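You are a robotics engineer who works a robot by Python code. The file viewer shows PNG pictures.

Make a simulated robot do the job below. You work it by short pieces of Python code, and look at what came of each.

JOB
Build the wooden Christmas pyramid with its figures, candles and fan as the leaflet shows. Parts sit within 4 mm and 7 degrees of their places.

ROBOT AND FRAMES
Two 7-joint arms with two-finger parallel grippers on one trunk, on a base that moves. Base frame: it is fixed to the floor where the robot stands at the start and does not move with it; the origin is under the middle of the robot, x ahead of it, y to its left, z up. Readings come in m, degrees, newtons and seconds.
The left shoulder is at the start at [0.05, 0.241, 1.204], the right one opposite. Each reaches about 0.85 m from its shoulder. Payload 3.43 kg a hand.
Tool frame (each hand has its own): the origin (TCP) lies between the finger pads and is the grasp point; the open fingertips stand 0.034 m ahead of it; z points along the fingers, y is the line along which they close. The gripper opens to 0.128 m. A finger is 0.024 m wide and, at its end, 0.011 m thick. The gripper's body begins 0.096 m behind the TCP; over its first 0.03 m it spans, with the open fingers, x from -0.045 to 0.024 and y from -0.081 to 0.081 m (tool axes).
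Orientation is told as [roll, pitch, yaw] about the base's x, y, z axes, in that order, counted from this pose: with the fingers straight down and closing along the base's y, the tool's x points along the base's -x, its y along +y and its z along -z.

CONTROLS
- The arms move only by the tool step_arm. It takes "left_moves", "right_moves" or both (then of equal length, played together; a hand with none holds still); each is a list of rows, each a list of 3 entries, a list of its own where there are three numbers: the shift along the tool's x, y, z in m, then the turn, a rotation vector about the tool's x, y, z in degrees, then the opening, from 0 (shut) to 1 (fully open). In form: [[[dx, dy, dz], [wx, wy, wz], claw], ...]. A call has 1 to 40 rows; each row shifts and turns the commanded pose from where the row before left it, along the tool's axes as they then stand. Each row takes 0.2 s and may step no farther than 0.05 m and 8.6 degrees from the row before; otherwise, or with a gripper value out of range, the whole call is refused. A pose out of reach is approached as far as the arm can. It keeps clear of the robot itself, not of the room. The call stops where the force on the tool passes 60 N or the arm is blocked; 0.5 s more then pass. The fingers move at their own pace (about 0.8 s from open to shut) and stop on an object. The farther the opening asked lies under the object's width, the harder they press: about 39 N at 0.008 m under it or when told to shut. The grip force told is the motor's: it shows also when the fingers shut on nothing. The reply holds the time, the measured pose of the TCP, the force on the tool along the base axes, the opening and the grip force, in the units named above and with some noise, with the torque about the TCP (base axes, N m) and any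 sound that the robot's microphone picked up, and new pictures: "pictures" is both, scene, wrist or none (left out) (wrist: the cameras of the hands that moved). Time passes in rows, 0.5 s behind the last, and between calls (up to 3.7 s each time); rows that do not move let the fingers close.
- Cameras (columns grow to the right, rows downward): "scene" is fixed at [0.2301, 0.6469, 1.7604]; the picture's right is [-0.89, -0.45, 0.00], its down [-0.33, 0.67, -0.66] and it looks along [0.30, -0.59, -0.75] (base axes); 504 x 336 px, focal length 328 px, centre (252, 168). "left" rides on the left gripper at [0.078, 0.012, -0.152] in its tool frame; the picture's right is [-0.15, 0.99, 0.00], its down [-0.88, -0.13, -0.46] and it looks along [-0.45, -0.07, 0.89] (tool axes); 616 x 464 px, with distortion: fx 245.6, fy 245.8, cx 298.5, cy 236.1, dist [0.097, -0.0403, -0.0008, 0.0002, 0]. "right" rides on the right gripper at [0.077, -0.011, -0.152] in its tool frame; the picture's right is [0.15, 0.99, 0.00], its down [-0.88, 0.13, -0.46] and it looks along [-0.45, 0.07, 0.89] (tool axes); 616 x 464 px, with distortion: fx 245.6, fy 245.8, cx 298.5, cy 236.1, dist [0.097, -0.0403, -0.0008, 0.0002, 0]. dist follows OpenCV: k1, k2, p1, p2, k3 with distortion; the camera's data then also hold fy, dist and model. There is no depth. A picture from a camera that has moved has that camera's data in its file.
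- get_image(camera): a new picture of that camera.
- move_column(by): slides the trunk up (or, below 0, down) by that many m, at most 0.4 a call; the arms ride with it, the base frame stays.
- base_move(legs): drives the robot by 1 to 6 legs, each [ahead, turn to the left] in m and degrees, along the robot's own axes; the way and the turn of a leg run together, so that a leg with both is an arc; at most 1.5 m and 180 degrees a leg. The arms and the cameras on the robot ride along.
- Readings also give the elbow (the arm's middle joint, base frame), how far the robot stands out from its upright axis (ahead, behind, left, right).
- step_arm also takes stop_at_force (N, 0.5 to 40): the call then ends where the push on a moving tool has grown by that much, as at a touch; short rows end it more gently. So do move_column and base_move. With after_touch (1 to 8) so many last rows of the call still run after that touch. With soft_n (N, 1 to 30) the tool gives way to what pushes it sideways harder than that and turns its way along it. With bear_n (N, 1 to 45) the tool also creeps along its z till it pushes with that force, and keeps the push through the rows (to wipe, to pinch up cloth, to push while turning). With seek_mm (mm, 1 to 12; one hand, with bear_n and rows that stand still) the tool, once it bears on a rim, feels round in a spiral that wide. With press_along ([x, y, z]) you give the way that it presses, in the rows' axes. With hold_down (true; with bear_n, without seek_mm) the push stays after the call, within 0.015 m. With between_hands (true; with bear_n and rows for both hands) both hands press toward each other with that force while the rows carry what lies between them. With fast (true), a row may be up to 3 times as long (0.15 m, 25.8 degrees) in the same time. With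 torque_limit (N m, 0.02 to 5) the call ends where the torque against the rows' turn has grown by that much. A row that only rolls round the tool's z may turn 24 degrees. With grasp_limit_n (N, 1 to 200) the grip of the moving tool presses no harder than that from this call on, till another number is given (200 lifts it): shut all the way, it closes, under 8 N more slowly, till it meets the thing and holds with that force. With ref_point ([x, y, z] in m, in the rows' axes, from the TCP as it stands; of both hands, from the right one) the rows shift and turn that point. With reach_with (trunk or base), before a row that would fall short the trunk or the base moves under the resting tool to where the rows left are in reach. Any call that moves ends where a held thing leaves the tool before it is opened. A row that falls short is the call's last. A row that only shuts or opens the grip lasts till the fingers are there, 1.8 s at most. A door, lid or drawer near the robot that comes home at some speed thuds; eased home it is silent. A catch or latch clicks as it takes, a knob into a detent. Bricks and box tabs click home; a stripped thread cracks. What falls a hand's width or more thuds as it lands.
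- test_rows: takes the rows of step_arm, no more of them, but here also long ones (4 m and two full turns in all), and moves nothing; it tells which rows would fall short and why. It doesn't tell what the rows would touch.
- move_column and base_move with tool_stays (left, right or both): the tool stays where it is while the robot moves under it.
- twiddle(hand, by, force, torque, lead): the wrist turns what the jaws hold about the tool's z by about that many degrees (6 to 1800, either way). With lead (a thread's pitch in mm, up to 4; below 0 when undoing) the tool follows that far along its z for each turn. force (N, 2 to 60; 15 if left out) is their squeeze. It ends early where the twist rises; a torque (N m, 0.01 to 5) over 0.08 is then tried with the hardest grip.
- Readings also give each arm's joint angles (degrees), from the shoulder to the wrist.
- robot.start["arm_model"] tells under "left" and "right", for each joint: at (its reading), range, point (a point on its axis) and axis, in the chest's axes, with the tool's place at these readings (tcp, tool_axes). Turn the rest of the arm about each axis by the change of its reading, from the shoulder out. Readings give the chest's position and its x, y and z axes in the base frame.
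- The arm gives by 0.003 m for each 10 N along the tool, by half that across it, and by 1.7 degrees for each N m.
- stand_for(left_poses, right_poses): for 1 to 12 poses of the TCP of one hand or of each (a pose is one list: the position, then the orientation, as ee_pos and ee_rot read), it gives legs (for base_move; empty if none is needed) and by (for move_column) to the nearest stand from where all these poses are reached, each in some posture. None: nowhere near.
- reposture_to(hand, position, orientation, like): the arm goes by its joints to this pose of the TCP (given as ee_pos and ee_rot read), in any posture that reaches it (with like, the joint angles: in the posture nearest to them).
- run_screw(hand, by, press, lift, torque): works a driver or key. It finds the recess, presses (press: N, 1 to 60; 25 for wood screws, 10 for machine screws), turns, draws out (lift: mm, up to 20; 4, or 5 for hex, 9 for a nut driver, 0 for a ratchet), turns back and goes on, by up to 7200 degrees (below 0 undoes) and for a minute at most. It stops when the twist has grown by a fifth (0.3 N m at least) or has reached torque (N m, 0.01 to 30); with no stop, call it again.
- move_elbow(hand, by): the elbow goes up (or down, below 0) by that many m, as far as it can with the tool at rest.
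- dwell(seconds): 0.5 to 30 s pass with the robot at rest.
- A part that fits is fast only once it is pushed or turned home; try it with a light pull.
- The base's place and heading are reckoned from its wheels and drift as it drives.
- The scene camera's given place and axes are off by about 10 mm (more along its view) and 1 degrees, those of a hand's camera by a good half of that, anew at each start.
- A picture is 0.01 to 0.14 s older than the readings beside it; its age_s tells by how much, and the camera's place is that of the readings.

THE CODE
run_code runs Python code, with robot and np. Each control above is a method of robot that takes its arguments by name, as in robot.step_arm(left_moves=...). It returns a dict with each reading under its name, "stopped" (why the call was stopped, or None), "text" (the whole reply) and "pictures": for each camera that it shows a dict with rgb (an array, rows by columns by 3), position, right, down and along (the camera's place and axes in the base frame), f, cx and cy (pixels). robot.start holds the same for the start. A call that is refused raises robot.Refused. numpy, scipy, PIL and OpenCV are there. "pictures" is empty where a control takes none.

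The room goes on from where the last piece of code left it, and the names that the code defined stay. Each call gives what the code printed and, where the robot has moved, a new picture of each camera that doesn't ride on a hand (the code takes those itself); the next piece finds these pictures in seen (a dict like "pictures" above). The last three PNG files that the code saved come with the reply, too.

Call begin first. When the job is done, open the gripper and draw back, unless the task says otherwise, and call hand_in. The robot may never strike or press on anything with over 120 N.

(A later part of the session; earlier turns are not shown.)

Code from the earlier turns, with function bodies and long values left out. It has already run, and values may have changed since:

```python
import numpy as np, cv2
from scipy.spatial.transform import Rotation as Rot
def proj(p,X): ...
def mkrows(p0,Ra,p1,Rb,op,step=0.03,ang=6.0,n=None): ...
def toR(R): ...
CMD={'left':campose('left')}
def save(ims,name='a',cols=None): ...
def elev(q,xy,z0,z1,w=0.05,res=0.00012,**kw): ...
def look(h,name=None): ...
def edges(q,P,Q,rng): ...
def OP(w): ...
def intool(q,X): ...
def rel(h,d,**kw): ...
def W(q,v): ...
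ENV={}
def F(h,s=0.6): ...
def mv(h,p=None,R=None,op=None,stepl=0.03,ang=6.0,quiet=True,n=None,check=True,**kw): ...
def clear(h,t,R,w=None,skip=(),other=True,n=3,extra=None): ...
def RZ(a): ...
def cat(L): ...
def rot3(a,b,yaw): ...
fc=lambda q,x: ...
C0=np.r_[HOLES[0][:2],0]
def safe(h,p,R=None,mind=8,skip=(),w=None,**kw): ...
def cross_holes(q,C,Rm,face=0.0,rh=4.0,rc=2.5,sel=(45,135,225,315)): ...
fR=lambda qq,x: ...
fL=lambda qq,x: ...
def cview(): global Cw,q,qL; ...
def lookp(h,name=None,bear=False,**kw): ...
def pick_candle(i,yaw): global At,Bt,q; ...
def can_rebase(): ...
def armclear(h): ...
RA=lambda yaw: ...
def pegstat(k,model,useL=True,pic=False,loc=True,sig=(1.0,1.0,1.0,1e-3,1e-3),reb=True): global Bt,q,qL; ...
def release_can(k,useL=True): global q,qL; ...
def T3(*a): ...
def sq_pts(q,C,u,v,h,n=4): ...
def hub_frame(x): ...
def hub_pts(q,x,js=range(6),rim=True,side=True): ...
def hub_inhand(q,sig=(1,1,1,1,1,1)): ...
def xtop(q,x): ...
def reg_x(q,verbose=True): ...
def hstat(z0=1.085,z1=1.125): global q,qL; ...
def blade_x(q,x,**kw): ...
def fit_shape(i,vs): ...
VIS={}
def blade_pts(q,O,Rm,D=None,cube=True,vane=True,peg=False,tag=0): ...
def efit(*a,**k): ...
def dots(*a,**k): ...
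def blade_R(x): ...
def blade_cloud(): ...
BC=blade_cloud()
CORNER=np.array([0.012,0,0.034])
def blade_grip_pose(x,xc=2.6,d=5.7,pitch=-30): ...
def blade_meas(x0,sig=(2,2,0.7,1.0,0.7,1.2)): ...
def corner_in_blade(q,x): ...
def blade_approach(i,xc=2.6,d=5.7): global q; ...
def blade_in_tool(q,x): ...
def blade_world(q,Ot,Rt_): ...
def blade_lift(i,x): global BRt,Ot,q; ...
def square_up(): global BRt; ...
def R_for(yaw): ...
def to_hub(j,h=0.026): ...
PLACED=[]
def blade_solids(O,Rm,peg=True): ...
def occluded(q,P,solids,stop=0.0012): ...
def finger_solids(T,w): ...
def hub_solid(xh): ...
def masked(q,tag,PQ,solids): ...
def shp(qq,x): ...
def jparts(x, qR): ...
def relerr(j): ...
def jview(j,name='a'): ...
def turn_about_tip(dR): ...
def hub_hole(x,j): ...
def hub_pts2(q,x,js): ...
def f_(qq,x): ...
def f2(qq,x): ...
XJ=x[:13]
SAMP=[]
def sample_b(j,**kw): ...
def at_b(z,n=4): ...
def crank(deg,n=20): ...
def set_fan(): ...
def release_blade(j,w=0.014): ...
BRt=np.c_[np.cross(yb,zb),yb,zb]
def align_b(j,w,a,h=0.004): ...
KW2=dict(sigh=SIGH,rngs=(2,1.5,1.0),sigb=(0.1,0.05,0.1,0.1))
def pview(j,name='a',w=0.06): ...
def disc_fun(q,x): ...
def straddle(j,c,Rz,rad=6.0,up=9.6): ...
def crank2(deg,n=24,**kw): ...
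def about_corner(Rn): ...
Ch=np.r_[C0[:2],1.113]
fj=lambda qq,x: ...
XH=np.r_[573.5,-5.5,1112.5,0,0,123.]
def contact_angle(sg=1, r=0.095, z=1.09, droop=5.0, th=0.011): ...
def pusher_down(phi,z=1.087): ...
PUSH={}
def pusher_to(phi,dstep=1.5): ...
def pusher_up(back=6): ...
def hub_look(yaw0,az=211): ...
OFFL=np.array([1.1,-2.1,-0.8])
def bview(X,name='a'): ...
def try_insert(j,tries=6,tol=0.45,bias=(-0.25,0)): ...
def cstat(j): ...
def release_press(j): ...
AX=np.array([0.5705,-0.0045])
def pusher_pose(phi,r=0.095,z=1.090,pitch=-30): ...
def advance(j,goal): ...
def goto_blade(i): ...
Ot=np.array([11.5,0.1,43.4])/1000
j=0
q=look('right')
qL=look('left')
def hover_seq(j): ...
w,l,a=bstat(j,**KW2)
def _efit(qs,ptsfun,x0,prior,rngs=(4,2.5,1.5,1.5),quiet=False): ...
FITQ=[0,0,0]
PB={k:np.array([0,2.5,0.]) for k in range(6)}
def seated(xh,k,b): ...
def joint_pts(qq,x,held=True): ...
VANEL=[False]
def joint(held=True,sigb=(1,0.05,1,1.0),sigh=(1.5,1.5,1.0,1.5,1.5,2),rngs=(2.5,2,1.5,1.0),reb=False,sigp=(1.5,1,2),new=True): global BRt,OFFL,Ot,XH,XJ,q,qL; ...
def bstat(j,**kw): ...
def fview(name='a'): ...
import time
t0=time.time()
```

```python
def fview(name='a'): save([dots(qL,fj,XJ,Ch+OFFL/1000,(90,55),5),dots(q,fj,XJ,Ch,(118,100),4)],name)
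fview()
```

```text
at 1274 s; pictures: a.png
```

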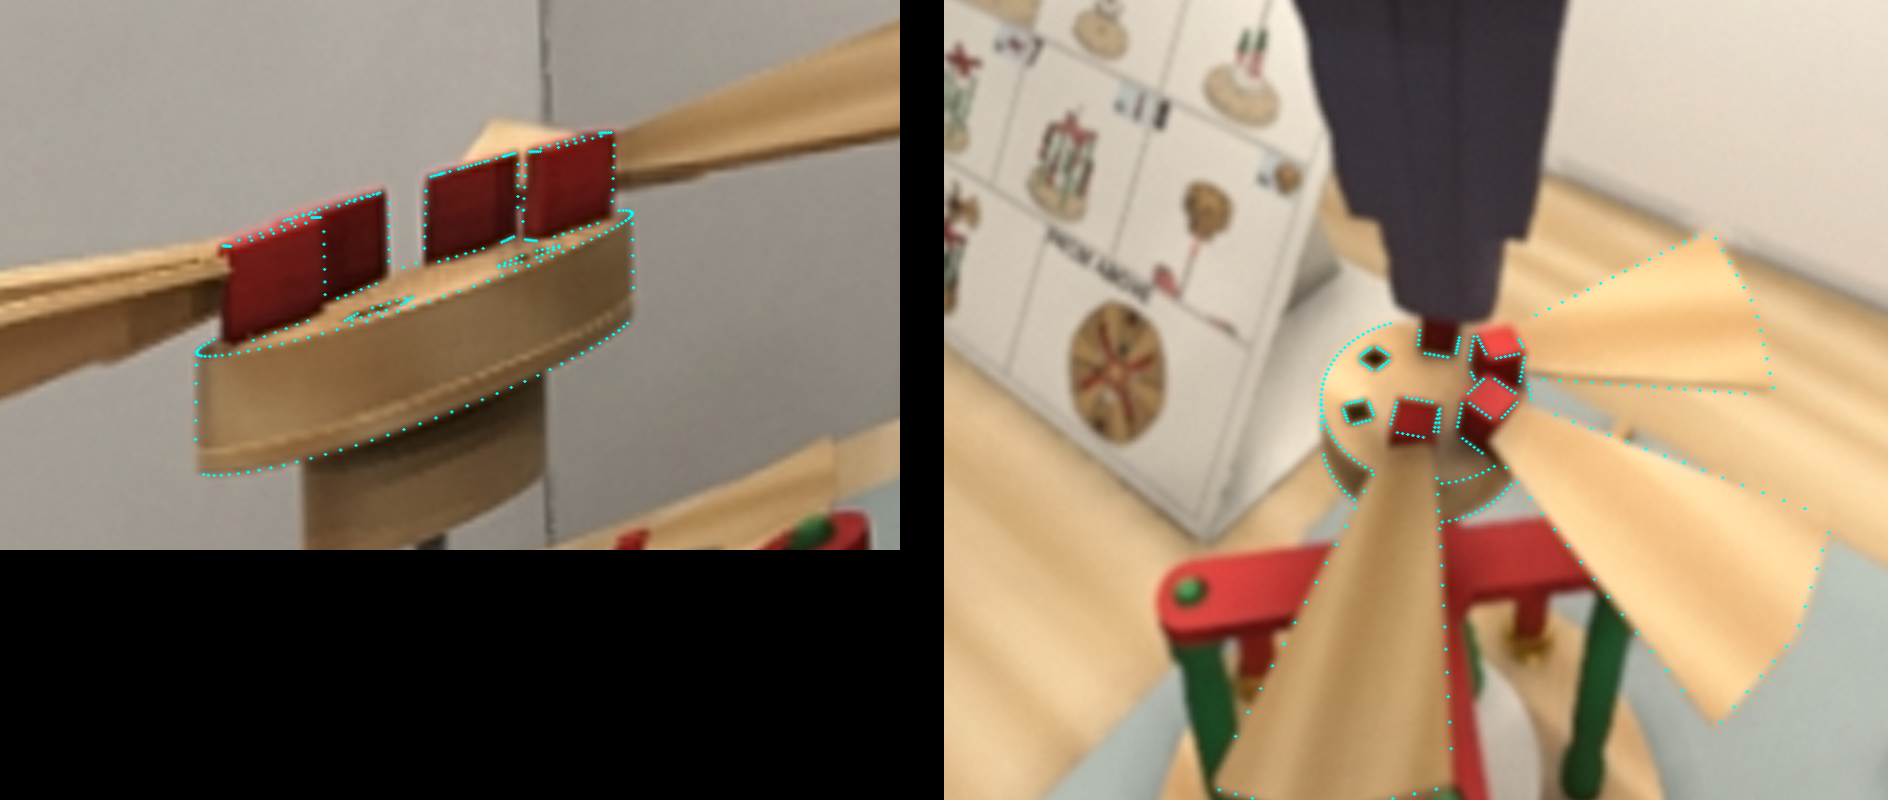

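```python
def set_fan():
    for k in PLACED: O,Rb=seated(XH,k,PB[k]);ENV[f'fan{k}']=BC@Rb.T+O
def hub_look(yaw0,az=211,h=1.155):
    R=toR([0,-28,az-180]);cw=np.r_[AX+0.02*np.array([np.cos(np.radians(az)),np.sin(np.radians(az))]),h]
    print(safe('right',cw-R@CORNER,R,op=OP(0.024)));XH[5]=yaw0
    for k in PB: PB[k]=np.array([0,2.5,0.])
    joint(held=False,sigh=(1.5,1.5,1,2,2,4),rngs=(5,4,3,2,1.5,1));print('hub',np.round(XH-np.r_[C0*1000,0,0,0],1),OFFL,{k:np.round(PB[k],1) for k in PLACED},FITQ);set_fan();fview()
def advance(j,goal):
    set_fan();pusher_down(XH[5]+60*j-35)
    end=goal+60*j-21.5+6
    pusher_to((PUSH['phi']+end)/2);pusher_to(end)
    XH[5]=goal;set_fan();pusher_up()
    hub_look(goal)
advance(0,271)
```

```text
[(25.7, 'fan0'), (25.7, 'fan1'), (29.5, 'fan2')]
[(34.9, 'fan0'), (35.5, 'fan1'), (40.4, 'fan2')]
[(7.2, 'fan0'), (29.1, 'otherhand'), (39.3, 'hub')]
  arm right [(164, 'fan0'), (195, 'fan1')] elbow [0.4767, -0.3449, 1.295] [106.8, 23.5, -75.8, 119.9, 102.6, -89.7, 49.7]
R pos [0.4883, -0.0648, 1.1245] rot [0.0, -26.6, 45.8] F [-0.4, -0.8, -0.4] T [0.01, -0.01, -0.01] open 0.0 grip 23.0 
R pos [0.5441, -0.106, 1.1222] rot [0.6, -30.1, 75.2] F [0.2, -0.1, -0.5] T [-0.01, -0.03, 0.04] open 0.0 grip 23.3 
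R pos [0.5351, -0.0998, 1.1221] rot [0.2, -30.0, 69.3] F [0.0, -0.3, 0.7] T [0.01, 0.01, -0.01] open 0.0 grip 23.1 
[(31.2, 'fan0'), (35.4, 'fan3'), (36.7, 'fan1')]
hub [   6.1    1.2 1113.7    3.3    0.3  268.6] [-0.4777  2.2614 -1.1092] {3: array([-0.7,  2.5,  0. ]), 2: array([ 0.2,  1.9, -1.5]), 1: array([ 0.5,  1.9, -0.8]), 0: array([-1.2,  2. ,  3.2])} [np.int64(635), 686, np.float64(0.24548004060260614)]
at 1298 s; pictures: scene, a.png
```

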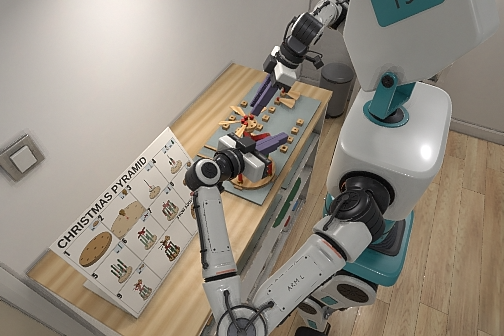

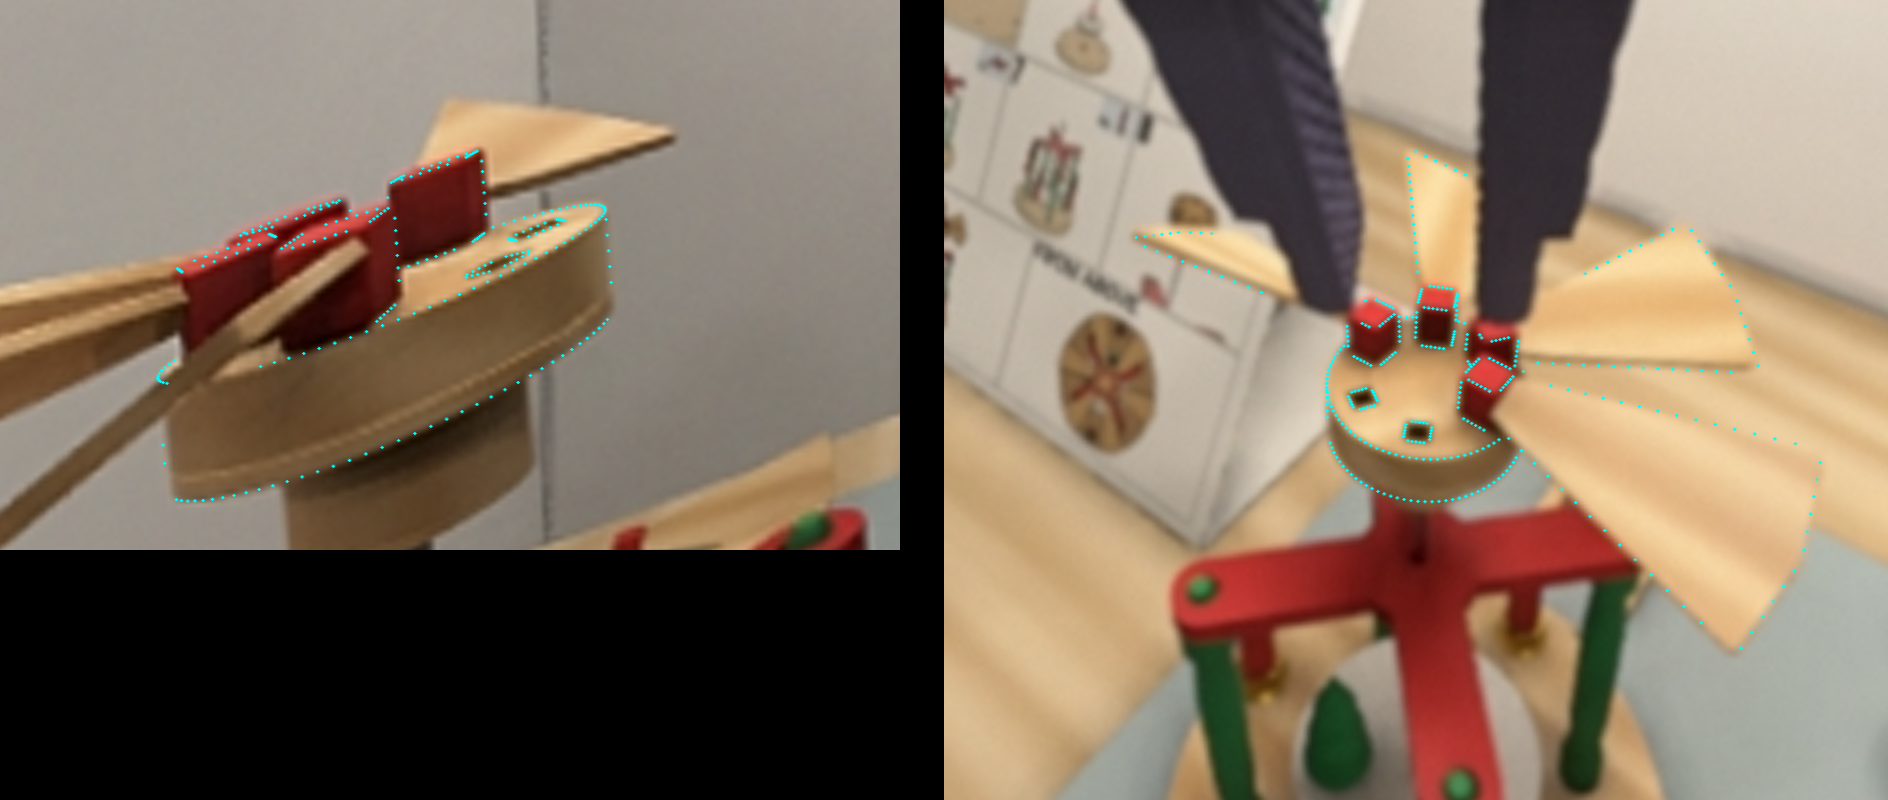

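```python
x=goto_blade(4)
```

```text
[(32.5, 'fan0'), (40.7, 'fan3'), (40.9, 'fan1')]
[(47.6, 'fan0'), (72.2, 'hub'), (72.3, 'fan1')]
[(99.0, 'fan0'), (131.5, 'fan1'), (143.7, 'bl4')]
[(36.3, 'bl4'), (45.3, 'bl5'), (49.7, 'holders')]
[ 637.7066 -388.3499  908.8387   -1.81      1.8314  179.5402]
corner [6.82 0.29 8.62] [ -0.6    1.67 179.96]
corner [ 4.67 -0.39 -3.07] [ -0.12   1.87 180.13]
[ 638.8045 -387.2977  907.8692   -0.1151    1.8663  180.1336] [ 633.8459 -386.9332  916.6414]
at 1309 s; pictures: scene, a.png
```

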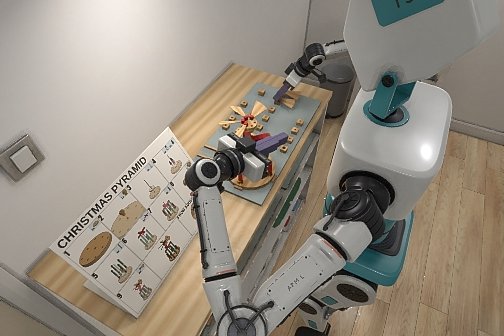

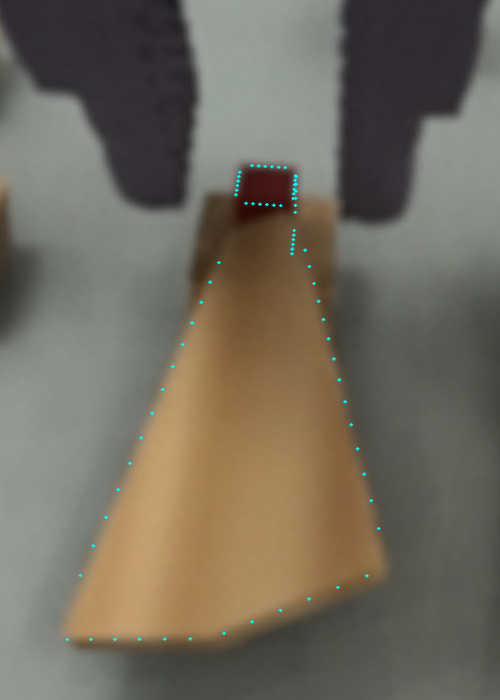

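```python
rel('right',[0,0,-0.9],stop_at_force=3);q,x=blade_meas(x);print(np.round(corner_in_blade(q,x),2),W(q,CORNER)*1000)
im=blade_lift(4,x);print(Ot*1000,np.round(BRt,3));square_up();save([im],'b')
Ot=np.array([Ot[0]*1000+0.2,0.1,Ot[2]*1000-1.0])/1000;j=5
to_hub(j,h=0.024)
q=look('right');qL=look('left');bview(np.r_[XH,OFFL,0,0,0,0])
```

```text
[ 4.95 -0.32 -4.35] [ 633.2197 -387.6667  914.999 ]
R pos [0.6274, -0.3875, 0.9507] rot [-0.2, -29.8, -0.2] F [0.1, -0.2, -0.2] T [-0.01, -0.02, 0.02] open 0.0091 grip 23.5 
after grip [ 0.61 -0.24 -0.07  0.99 -0.67 -1.27] [ 4.93  0.06 -4.23] [ 0.2 -0.9 -0.1]
R pos [0.6266, -0.3874, 0.9661] rot [-0.1, -29.8, -0.3] F [-1.1, -0.1, 0.5] T [0.0, -0.01, 0.01] open 0.0091 grip 23.2 
   fit n=49/76 med=0.20px
slip [ 0.45  0.38 -0.6   0.38 -0.02  0.07] [ 5.36  0.51 -3.64] 0.0091
[11.2707  0.2472 43.915 ] [[ 0.879  0.001 -0.476]
 [ 0.013 -1.     0.023]
 [-0.476 -0.027 -0.879]]
[(21.1, 'held-holders'), (40.3, 'holders'), (41.2, 'held-bench')]
[(70.7, 'held-holders'), (87.4, 'held-bl5'), (90.0, 'holders')]
[(45.0, 'held-fan0'), (56.3, 'held-hub'), (60.3, 'held-fan1')]
[(27.2, 'held-fan0'), (32.6, 'held-fan3'), (33.3, 'held-fan1')]
[(6.7, 'held-fan0'), (14.4, 'held-hub'), (19.0, 'held-fan3')]
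  arm right [(224, 'fan0'), (239, 'hub')] elbow [0.4679, -0.3635, 1.3099] [110.0, 26.9, -73.0, 116.8, 92.4, -91.9, 64.6]
at 1324 s; pictures: scene, b.png, a.png
```

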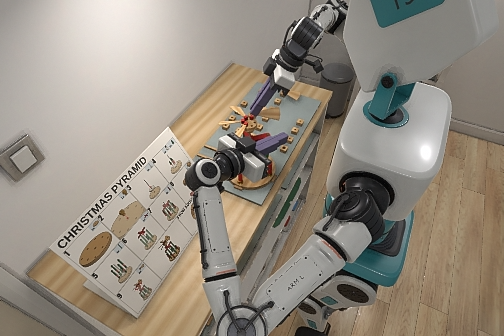

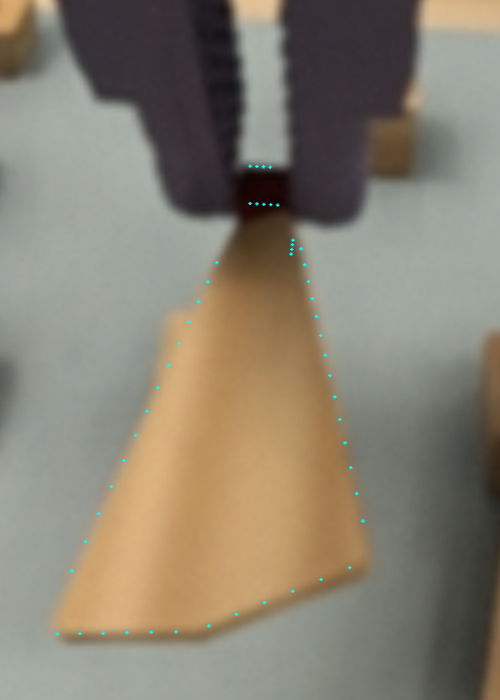

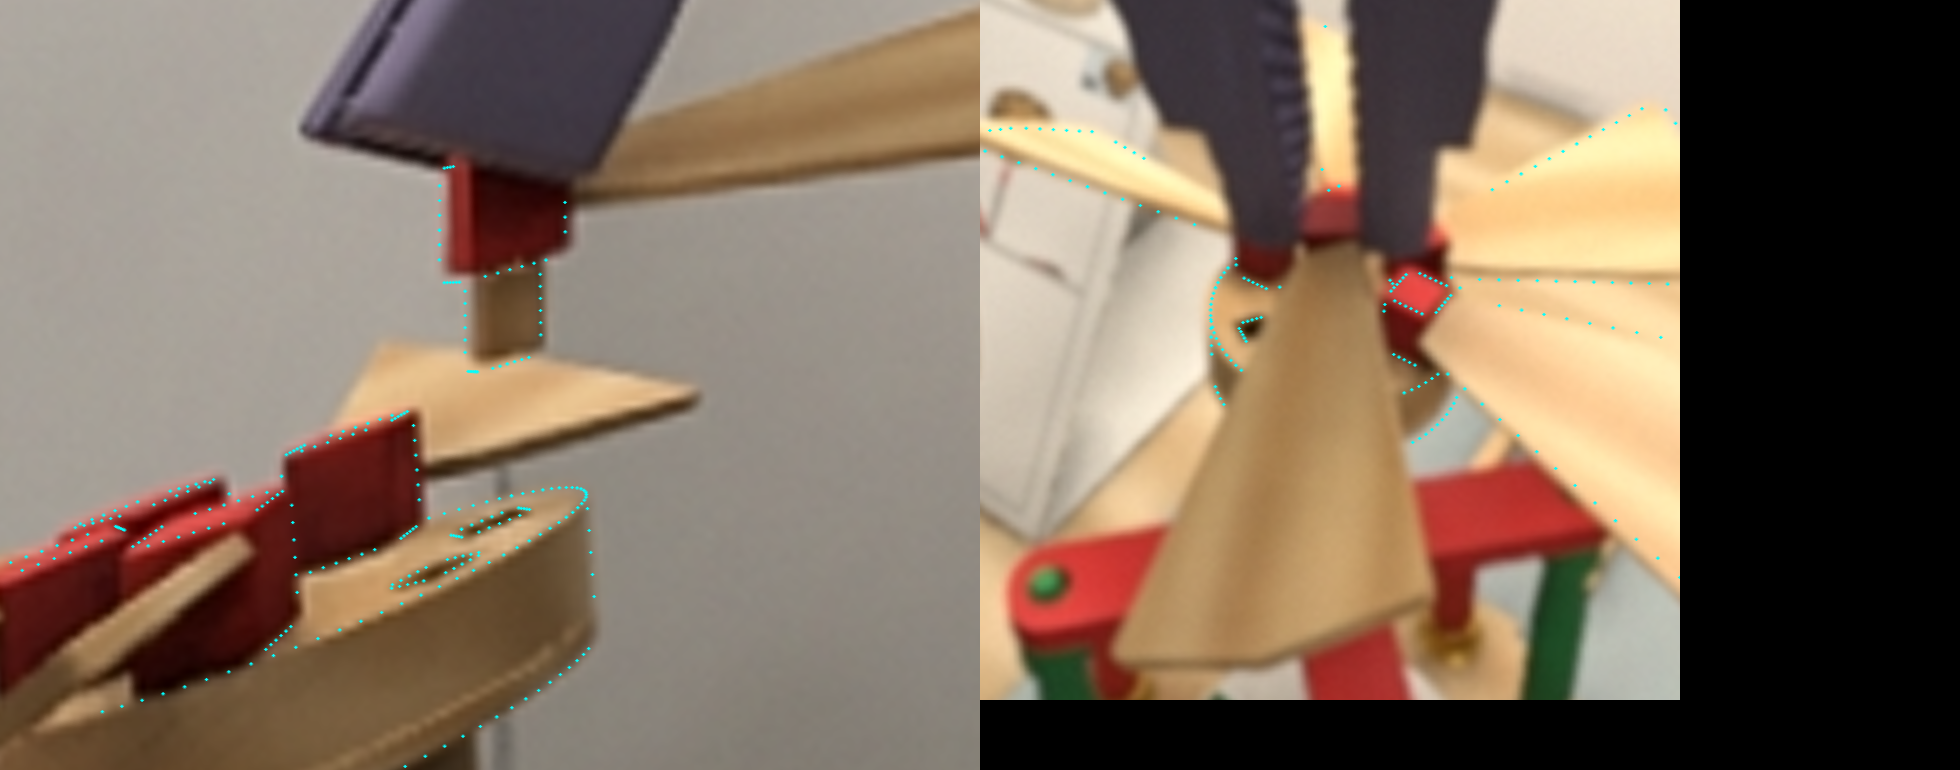

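```python
KW2=dict(sigh=(1.5,1.5,1,1.5,1.5,2),rngs=(2.5,1.5,1.0),sigb=(0.1,0.05,0.1,0.1),sigp=(0.7,0.7,1))
def hover_seq(j):
    w,l,a=bstat(j,reb=True,rngs=(3,2,1.5,1));print(Ot*1000)
    if np.abs(a).max()>6: raise RuntimeError('odd fit')
    align_b(j,w,a);SAMP.clear();sample_b(j,**KW2)
hover_seq(j)
r,l=try_insert(j);jview(j)
```

```text
rebase [0.08 0.   0.1  0.47]
tip rad/tan/up [ 3.09  0.92 16.52] rot [ 1.   3.3 -0.1] hub [   6.5    2.6 1113.3    3.2    0.2  268.4] inhand [0. 0. 0. 0.] F [-0.2 -0.6  0.1]
[11.4885  0.0996 42.7904]
tip rad/tan/up [ 0.63 -1.36  2.68] rot [0.  0.2 0.8] hub [   6.1    1.5 1112.2    3.2    0.3  267.9] inhand [-0.07  0.01  0.08 -0.01] F [ 0.3 -0.3 -0.8]
tip rad/tan/up [ 0.1  -0.28  2.96] rot [-0.1  0.3  0.8] hub [   5.8    1.5 1112.9    3.2    0.4  268. ] inhand [-0.07  0.01  0.05 -0.01] F [0.7 0.7 0.1]
tip rad/tan/up [-0.5  -0.3   2.56] rot [-0.1  0.2  0.6] hub [   5.9    2.1 1112.8    3.2    0.4  268.2] inhand [-0.07  0.01  0.06 -0.01] F [ 0.1  0.5 -0.1]
tip rad/tan/up [ 0.16  0.12 -3.77] rot [0.1 0.7 0.7] hub [   7.1    1.1 1113.5    3.7    0.4  268.1] inhand [-0.03  0.    0.01  0.  ] F [0.9 0.  0.5]
at 1339 s; pictures: scene, a.png
```

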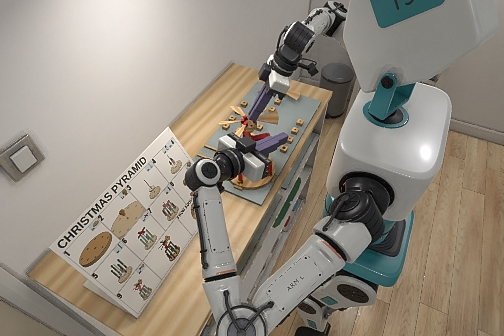

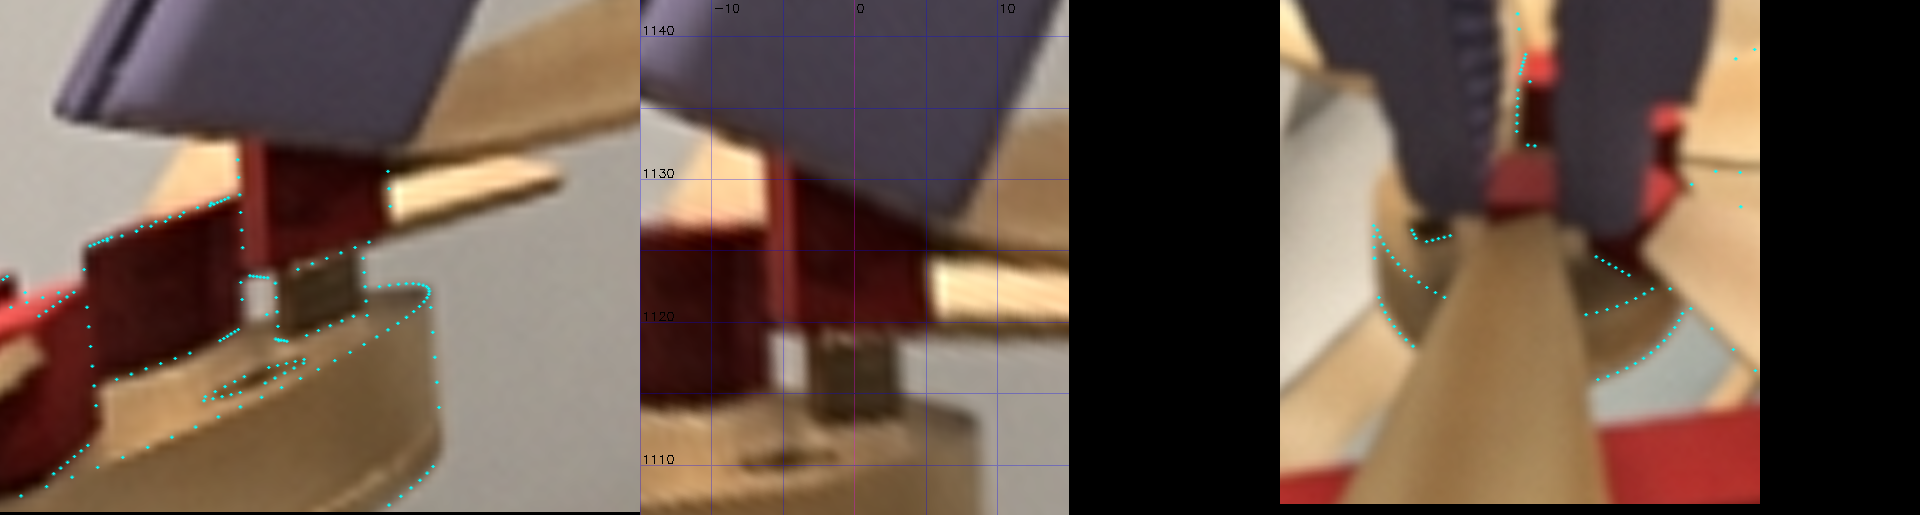

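```python
r=mv('right',CMD['right'][0]+hub_hole(XH,j)[1][:,2]*(-0.0078-l[2]/1000),stepl=0.0007,stop_at_force=1.8);w,l,a=bstat(j,**KW2)
def pview(j,name='a',w=0.06):
    P=hub_hole(XH,j)[0]
    save([elev(qL,P+OFFL/1000,P[2]-0.016,P[2]+0.034,w,0.00008),dots(q,fj,XJ,P+[0,0,0.005],(60,62),5)],name)
if l[2]<-5.5: release_press(j)
else: jview(j)
```

```text
tip rad/tan/up [-0.14 -0.17 -9.43] rot [ 0.5 -0.4  0. ] hub [   5.3    0.6 1113.7    3.    -0.5  268.7] inhand [ 0.01 -0.   -0.03  0.  ] F [-0.2  0.8  0.5]
R pos [0.5528, -0.0169, 1.1594] rot [1.5, -25.3, 28.0] F [0.5, 0.7, -0.5] T [0.01, 0.04, -0.02] open 0.0131 grip 0.0 
corner rad/tan/up [ 3.8  -0.01 19.02] hub [   6.3    1.  1113.3    3.4   -0.8  268.7] F [-0.9 -0.7 -0.1]
R pos [0.5565, -0.0135, 1.1693] rot [1.4, -25.3, 28.1] F [1.0, -0.8, 0.1] T [0.0, 0.02, 0.01] open 0.0 grip 23.4 
corner rad/tan/up [-0.12  0.34 19.75] hub [   6.1    2.1 1113.     3.4   -0.9  269.1] F [-0.2  1.1 -0.2]
corner rad/tan/up [ 0.62 -0.53 13.34] hub [   6.2    0.1 1113.4    0.8   -2.4  269.3] F [ 0.3 -0.4  0.1]
at 1356 s; pictures: scene, a.png, b.png, c.png
```

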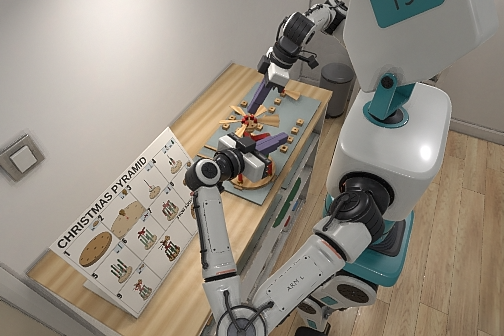

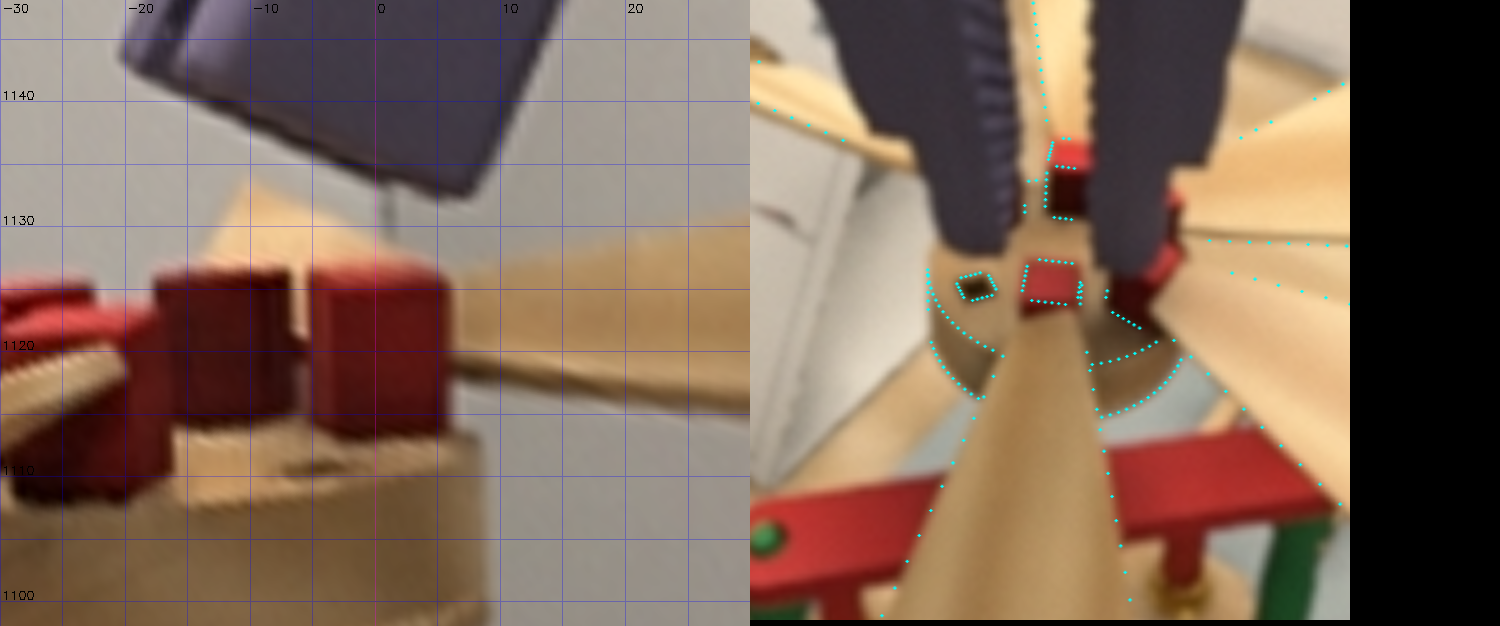

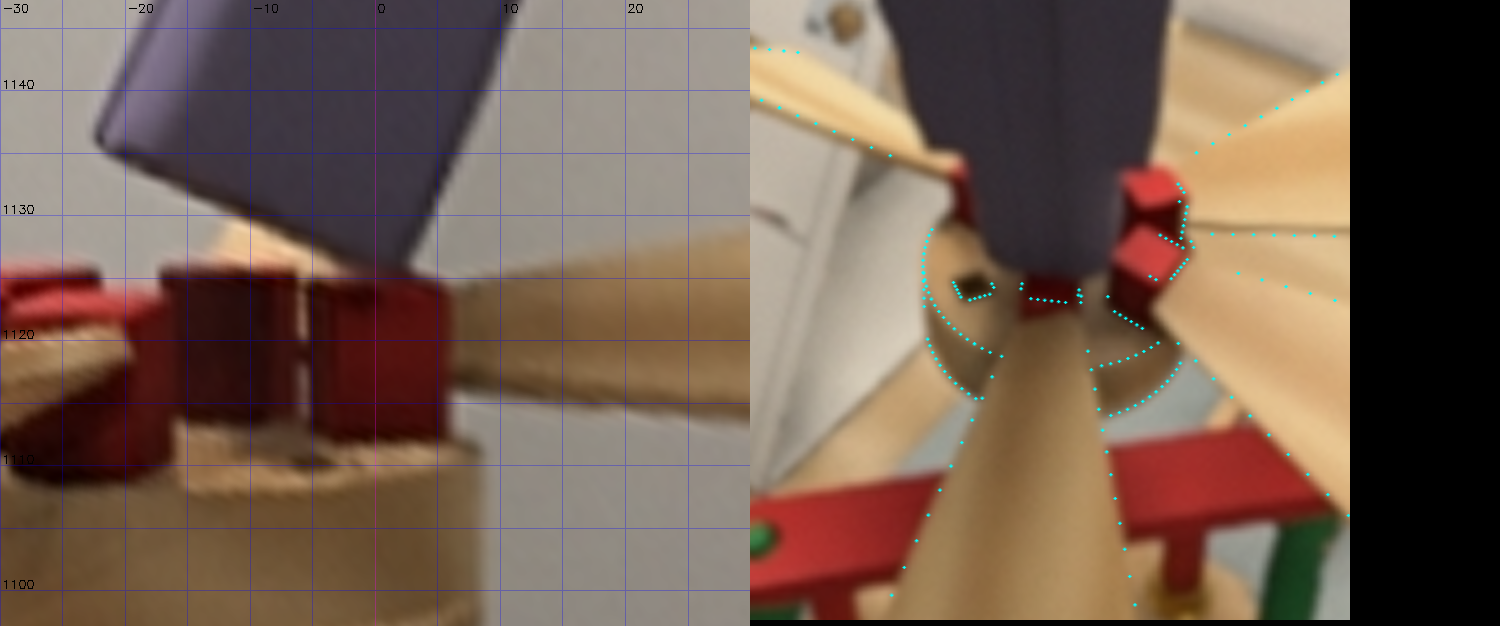

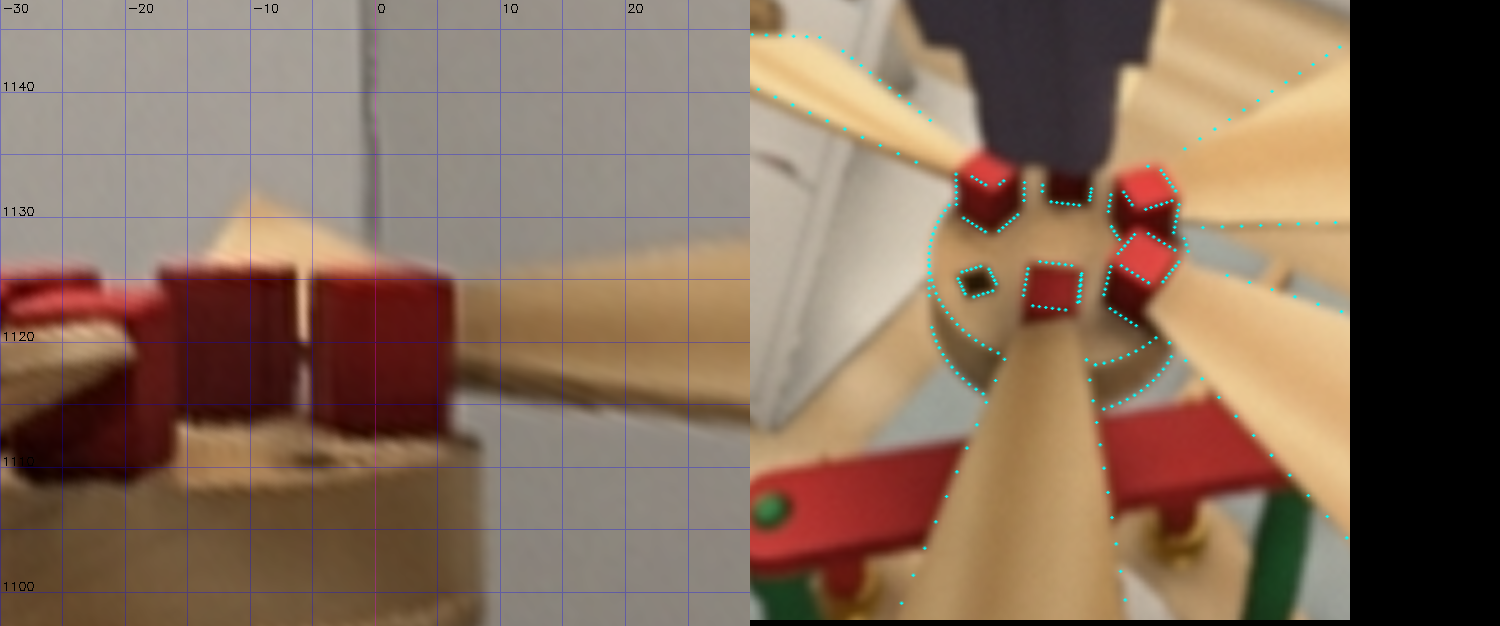

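```python
print(XH,clear('left',*CMD['left'],0.0,other=False))
def advance(j,goal):
    set_fan();a0=(XH[5]+60*j)%360;d=goal-XH[5];pusher_down(a0-35)
    end=a0+d-21.5+8
    pusher_to((PUSH['phi']+end)/2);pusher_to(end)
    XH[5]=goal;set_fan();pusher_up()
    hub_look(goal)
advance(5,330.5)
```

```text
[ 572.0287   -4.2139 1113.3732    1.4393   -2.7479  269.5997] [(108.3, 'fan3'), (131.3, 'fan5'), (140.8, 'hub')]
[(24.6, 'fan5'), (24.9, 'fan0'), (28.2, 'fan3')]
[(34.3, 'fan5'), (35.5, 'fan0'), (39.6, 'fan3')]
[(6.2, 'fan5'), (29.4, 'otherhand'), (39.4, 'hub')]
  arm right [(163, 'fan5'), (196, 'fan0')] elbow [0.4807, -0.342, 1.2834] [104.6, 22.9, -73.4, 120.2, 101.6, -92.4, 50.8]
R pos [0.4885, -0.0676, 1.1232] rot [0.1, -26.9, 46.0] F [0.0, 1.0, -0.6] T [0.01, -0.02, 0.01] open 0.0 grip 23.1 
R pos [0.5442, -0.1054, 1.1244] rot [0.2, -30.2, 76.6] F [0.6, 0.3, 0.2] T [-0.02, 0.0, -0.02] open 0.0 grip 23.0 
R pos [0.5348, -0.1027, 1.1245] rot [0.2, -30.3, 70.9] F [1.1, 0.9, -0.2] T [0.0, -0.01, 0.01] open 0.0 grip 23.1 
[(28.9, 'fan3'), (31.1, 'fan5'), (36.1, 'fan2')]
hub [   5.3    1.6 1113.1    3.1    0.1  325. ] [-2.1079  5.1141  0.0294] {3: array([ 0. ,  1.6, -3.8]), 2: array([-2.4,  2.1, -0.7]), 1: array([ 1.5,  3.6, -2.1]), 0: array([0.9, 1.9, 2.2]), 5: array([1.1, 0.8, 5.7])} [np.int64(418), 658, np.float64(0.3132629160652567)]
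at 1381 s; pictures: scene, a.png
```

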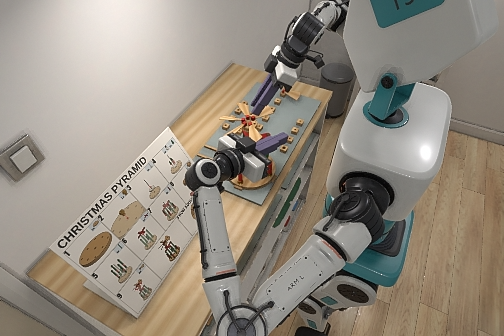

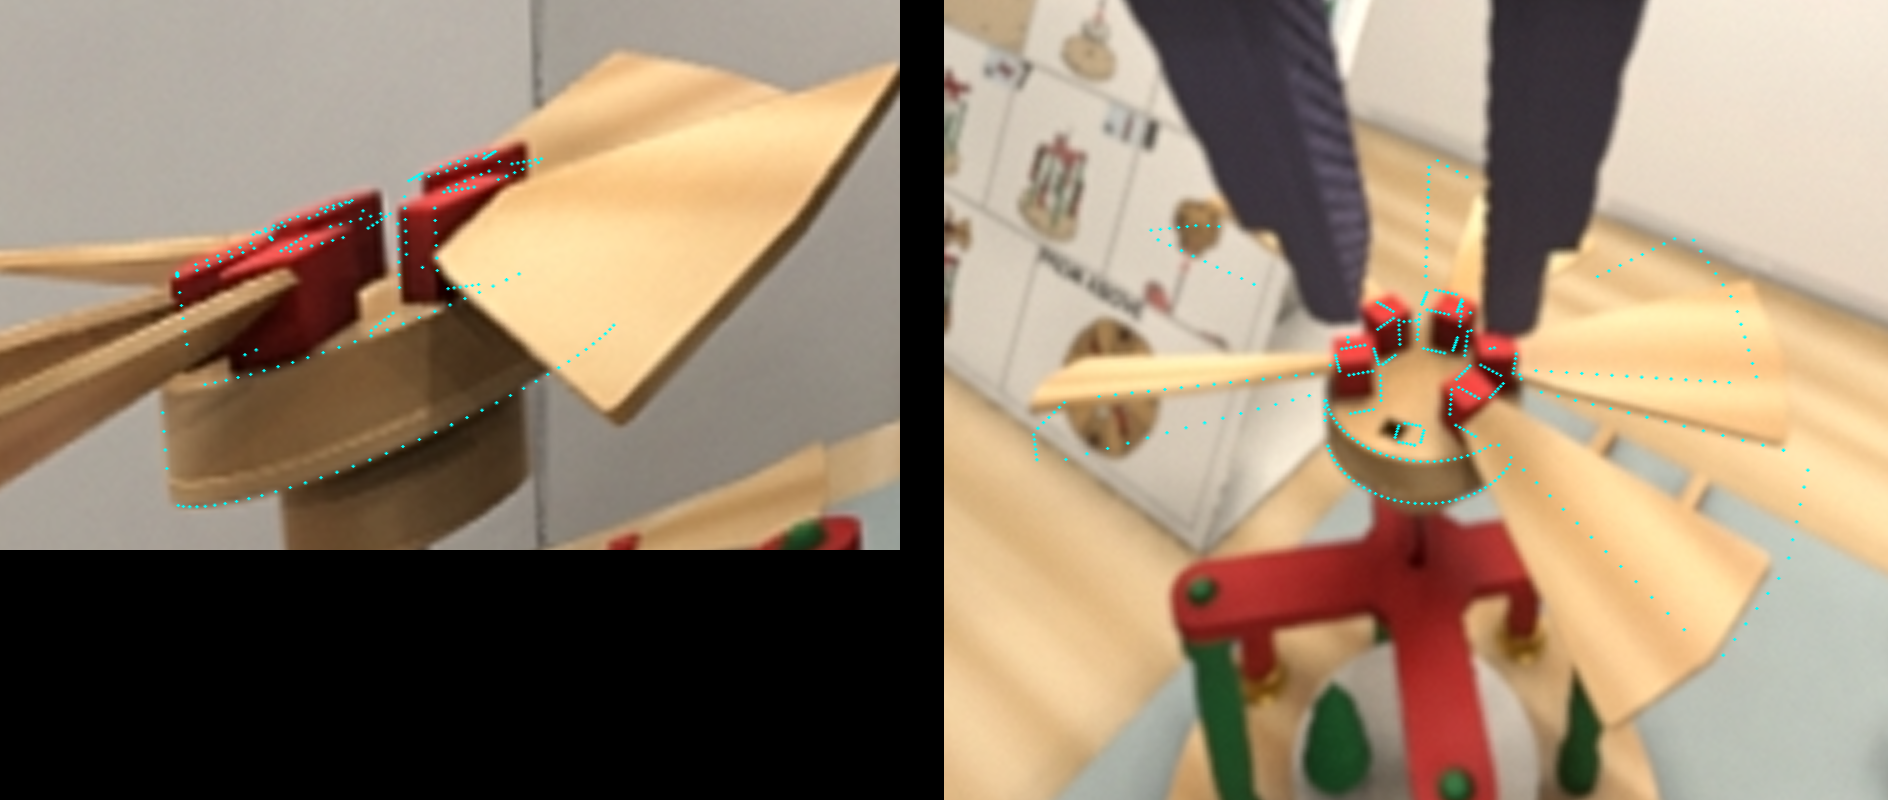

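```python
def refit(yaw0,reset=True):
    global OFFL
    XH[5]=yaw0
    for k in PB: PB[k]=np.array([0,2.5,0.])
    if reset: OFFL=np.array([0,1.5,-0.8])
    joint(held=False,sigh=(1.5,1.5,1,2,2,4),rngs=(5,4,3,2,1.5,1));print('hub',np.round(XH-np.r_[C0*1000,0,0,0],1),OFFL,{k:np.round(PB[k],1) for k in PLACED},FITQ);set_fan()
refit(314);robot.dwell(seconds=4);refit(XH[5]);fview()
```

```text
hub [   5.6    1.7 1112.5    3.4    0.8  311.6] [-0.7913  2.2006  0.0822] {3: array([ 0.3,  2.3, -3.3]), 2: array([-0.4,  2.7, -1.7]), 1: array([-0.2,  3. , -0.8]), 0: array([0.1, 2.4, 0. ]), 5: array([-1.2,  1.9, -0.4])} [np.int64(579), 634, np.float64(0.25553578742132915)]
hub [   5.8    1.8 1112.2    3.4    0.8  311.5] [-1.0226  2.3311  0.3753] {3: array([ 0.4,  2.2, -3.2]), 2: array([-0.4,  2.7, -1.8]), 1: array([-0.2,  3.1, -0.7]), 0: array([-0. ,  2.4,  0.1]), 5: array([-1.3,  2. , -0.3])} [np.int64(588), 634, np.float64(0.2424360471655111)]
at 1388 s; pictures: scene, a.png
```

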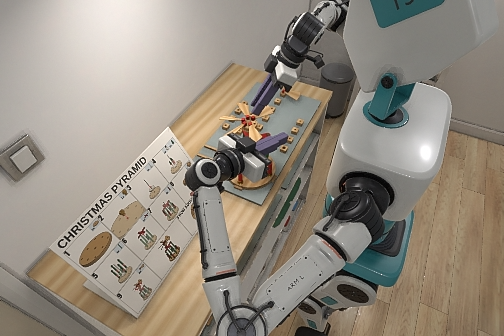

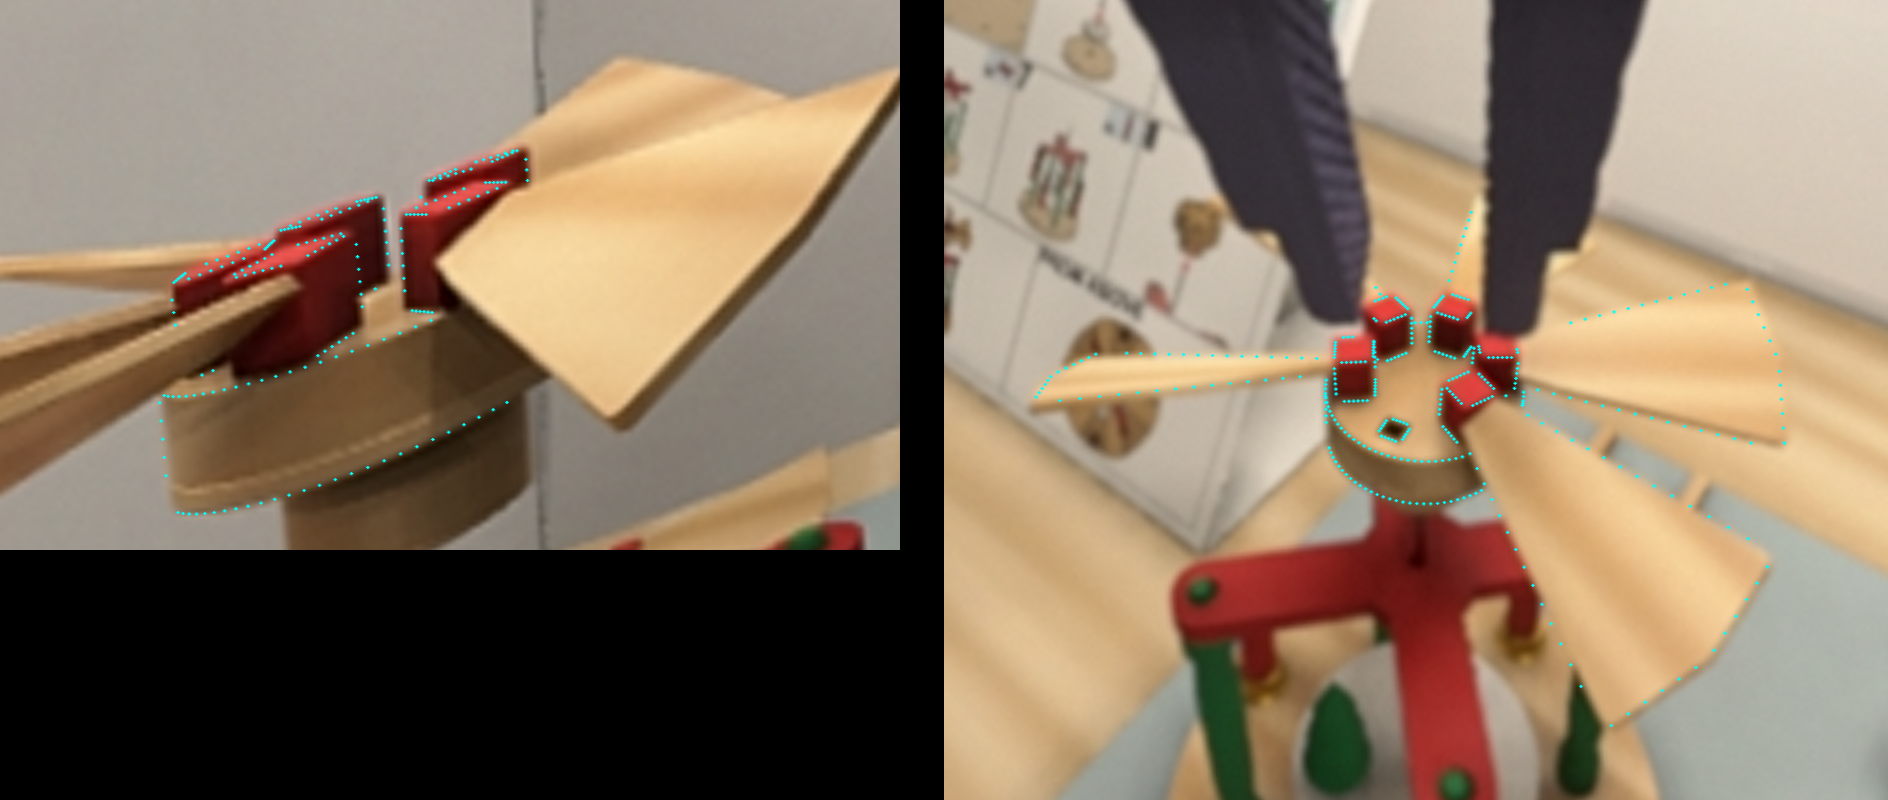

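```python
j=4;P,Rj=hub_hole(XH,j);R=Rj@BRt.T;rows=[];pp,RR=CMD['right']
for h in (0.05,0.0):
    p1=P+[0,0,h]-R@Ot;rows+=mkrows(pp,RR,p1,R,0.07,n=4);pp,RR=p1,R;print(clear('right',p1,R,0.009,n=5))
print(robot.test_rows(right_moves=rows)['text'])
```

```text
[(46.3, 'fan3'), (46.3, 'fan5'), (52.2, 'fan2'), (52.3, 'fan0'), (57.3, 'fan1')]
[(0.0, 'fan3'), (0.0, 'fan5'), (6.7, 'fan2'), (6.8, 'fan0'), (8.6, 'hub')]
every row is in reach
at 1388 s; pictures: scene
```

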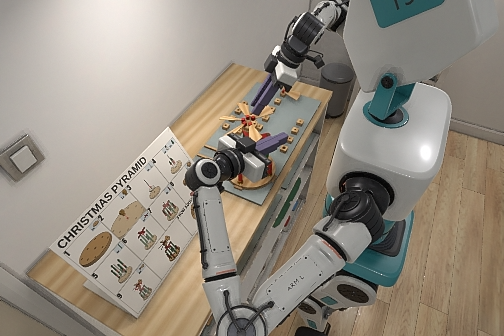

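```python
x=goto_blade(5)
```

```text
[(32.4, 'fan5'), (36.7, 'fan3'), (40.1, 'fan0')]
[(38.5, 'fan5'), (70.3, 'fan0'), (72.3, 'hub')]
R pos [0.6096, -0.4494, 1.0973] rot [0.4, -29.8, 0.1] F [0.2, 0.2, 0.1] T [-0.01, 0.03, 0.01] open 0.0236 grip 0.0 
[(112.1, 'fan5'), (121.1, 'fan0'), (145.0, 'bl5')]
[(36.6, 'bl5'), (48.7, 'holders'), (68.7, 'bench')]
[ 639.2654 -447.9508  908.2127    0.2478    2.435   179.9172]
corner [ 7.29  0.18 10.06] [  0.04   2.33 180.18]
corner [ 4.95  0.11 -2.77] [  0.05   2.24 180.14]
corner [ 5.52  0.33 -2.89] [ -0.02   2.33 180.14]
corner [ 4.42 -0.09 -3.53] [  0.12   2.23 180.26]
[ 639.4321 -447.4355  907.3123    0.1165    2.227   180.2559] [ 634.6847 -447.3445  915.6064]
at 1402 s; pictures: scene, a.png
```

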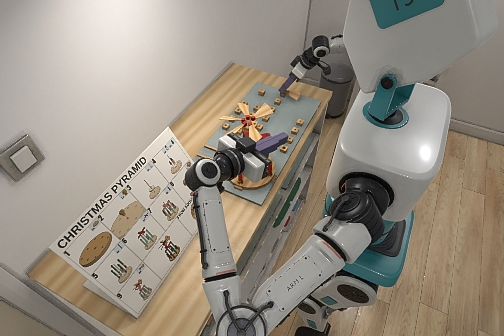

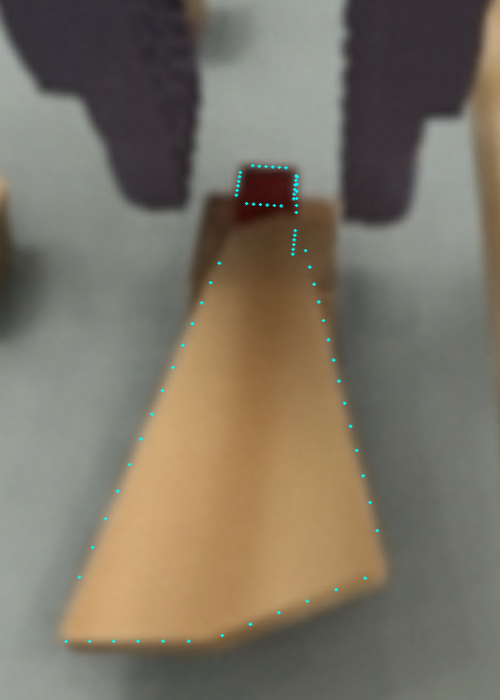

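```python
im=blade_lift(5,x);print(Ot*1000,np.round(BRt,3));square_up();save([im],'b')
Ot=np.array([Ot[0]*1000+0.2,0.1,Ot[2]*1000-1.1])/1000;j=4
to_hub(j,h=0.027)
q=look('right');qL=look('left');bview(np.r_[XH,OFFL,0,0,0,0])
```

```text
R pos [0.6279, -0.4475, 0.9509] rot [0.1, -30.3, 0.1] F [-0.3, -0.5, 0.2] T [0.0, 0.05, 0.03] open 0.009 grip 20.1 
after grip [ 0.66  0.77  0.22 -0.09 -0.31 -0.14] [ 4.99  0.61 -3.24] [ 0.8 -0.6  0. ]
R pos [0.6266, -0.4488, 0.9676] rot [0.1, -30.3, 0.1] F [1.2, 0.0, 0.2] T [-0.01, -0.02, 0.01] open 0.009 grip 20.2 
   fit n=50/76 med=0.12px
slip [ 0.18  0.01 -0.21  0.45 -0.03 -0.31] [ 5.17  0.72 -3.04] 0.009
[11.7135  0.6105 44.3473] [[ 0.88  -0.002 -0.476]
 [ 0.003 -1.     0.01 ]
 [-0.476 -0.01  -0.88 ]]
[(18.0, 'held-holders'), (37.8, 'holders'), (37.9, 'held-bench')]
[(70.9, 'held-holders'), (90.6, 'held-bench'), (90.7, 'holders')]
[(33.6, 'held-fan5'), (53.6, 'held-hub'), (53.8, 'fan5')]
[(26.8, 'held-fan3'), (27.0, 'held-fan5'), (33.0, 'held-fan2')]
[(6.9, 'held-fan3'), (7.7, 'held-fan5'), (15.9, 'held-hub')]
  arm right [(212, 'fan5'), (223, 'fan3')] elbow [0.4693, -0.3253, 1.3354] [115.1, 19.6, -77.1, 113.0, 92.0, -96.9, 83.7]
at 1417 s; pictures: scene, b.png, a.png
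```

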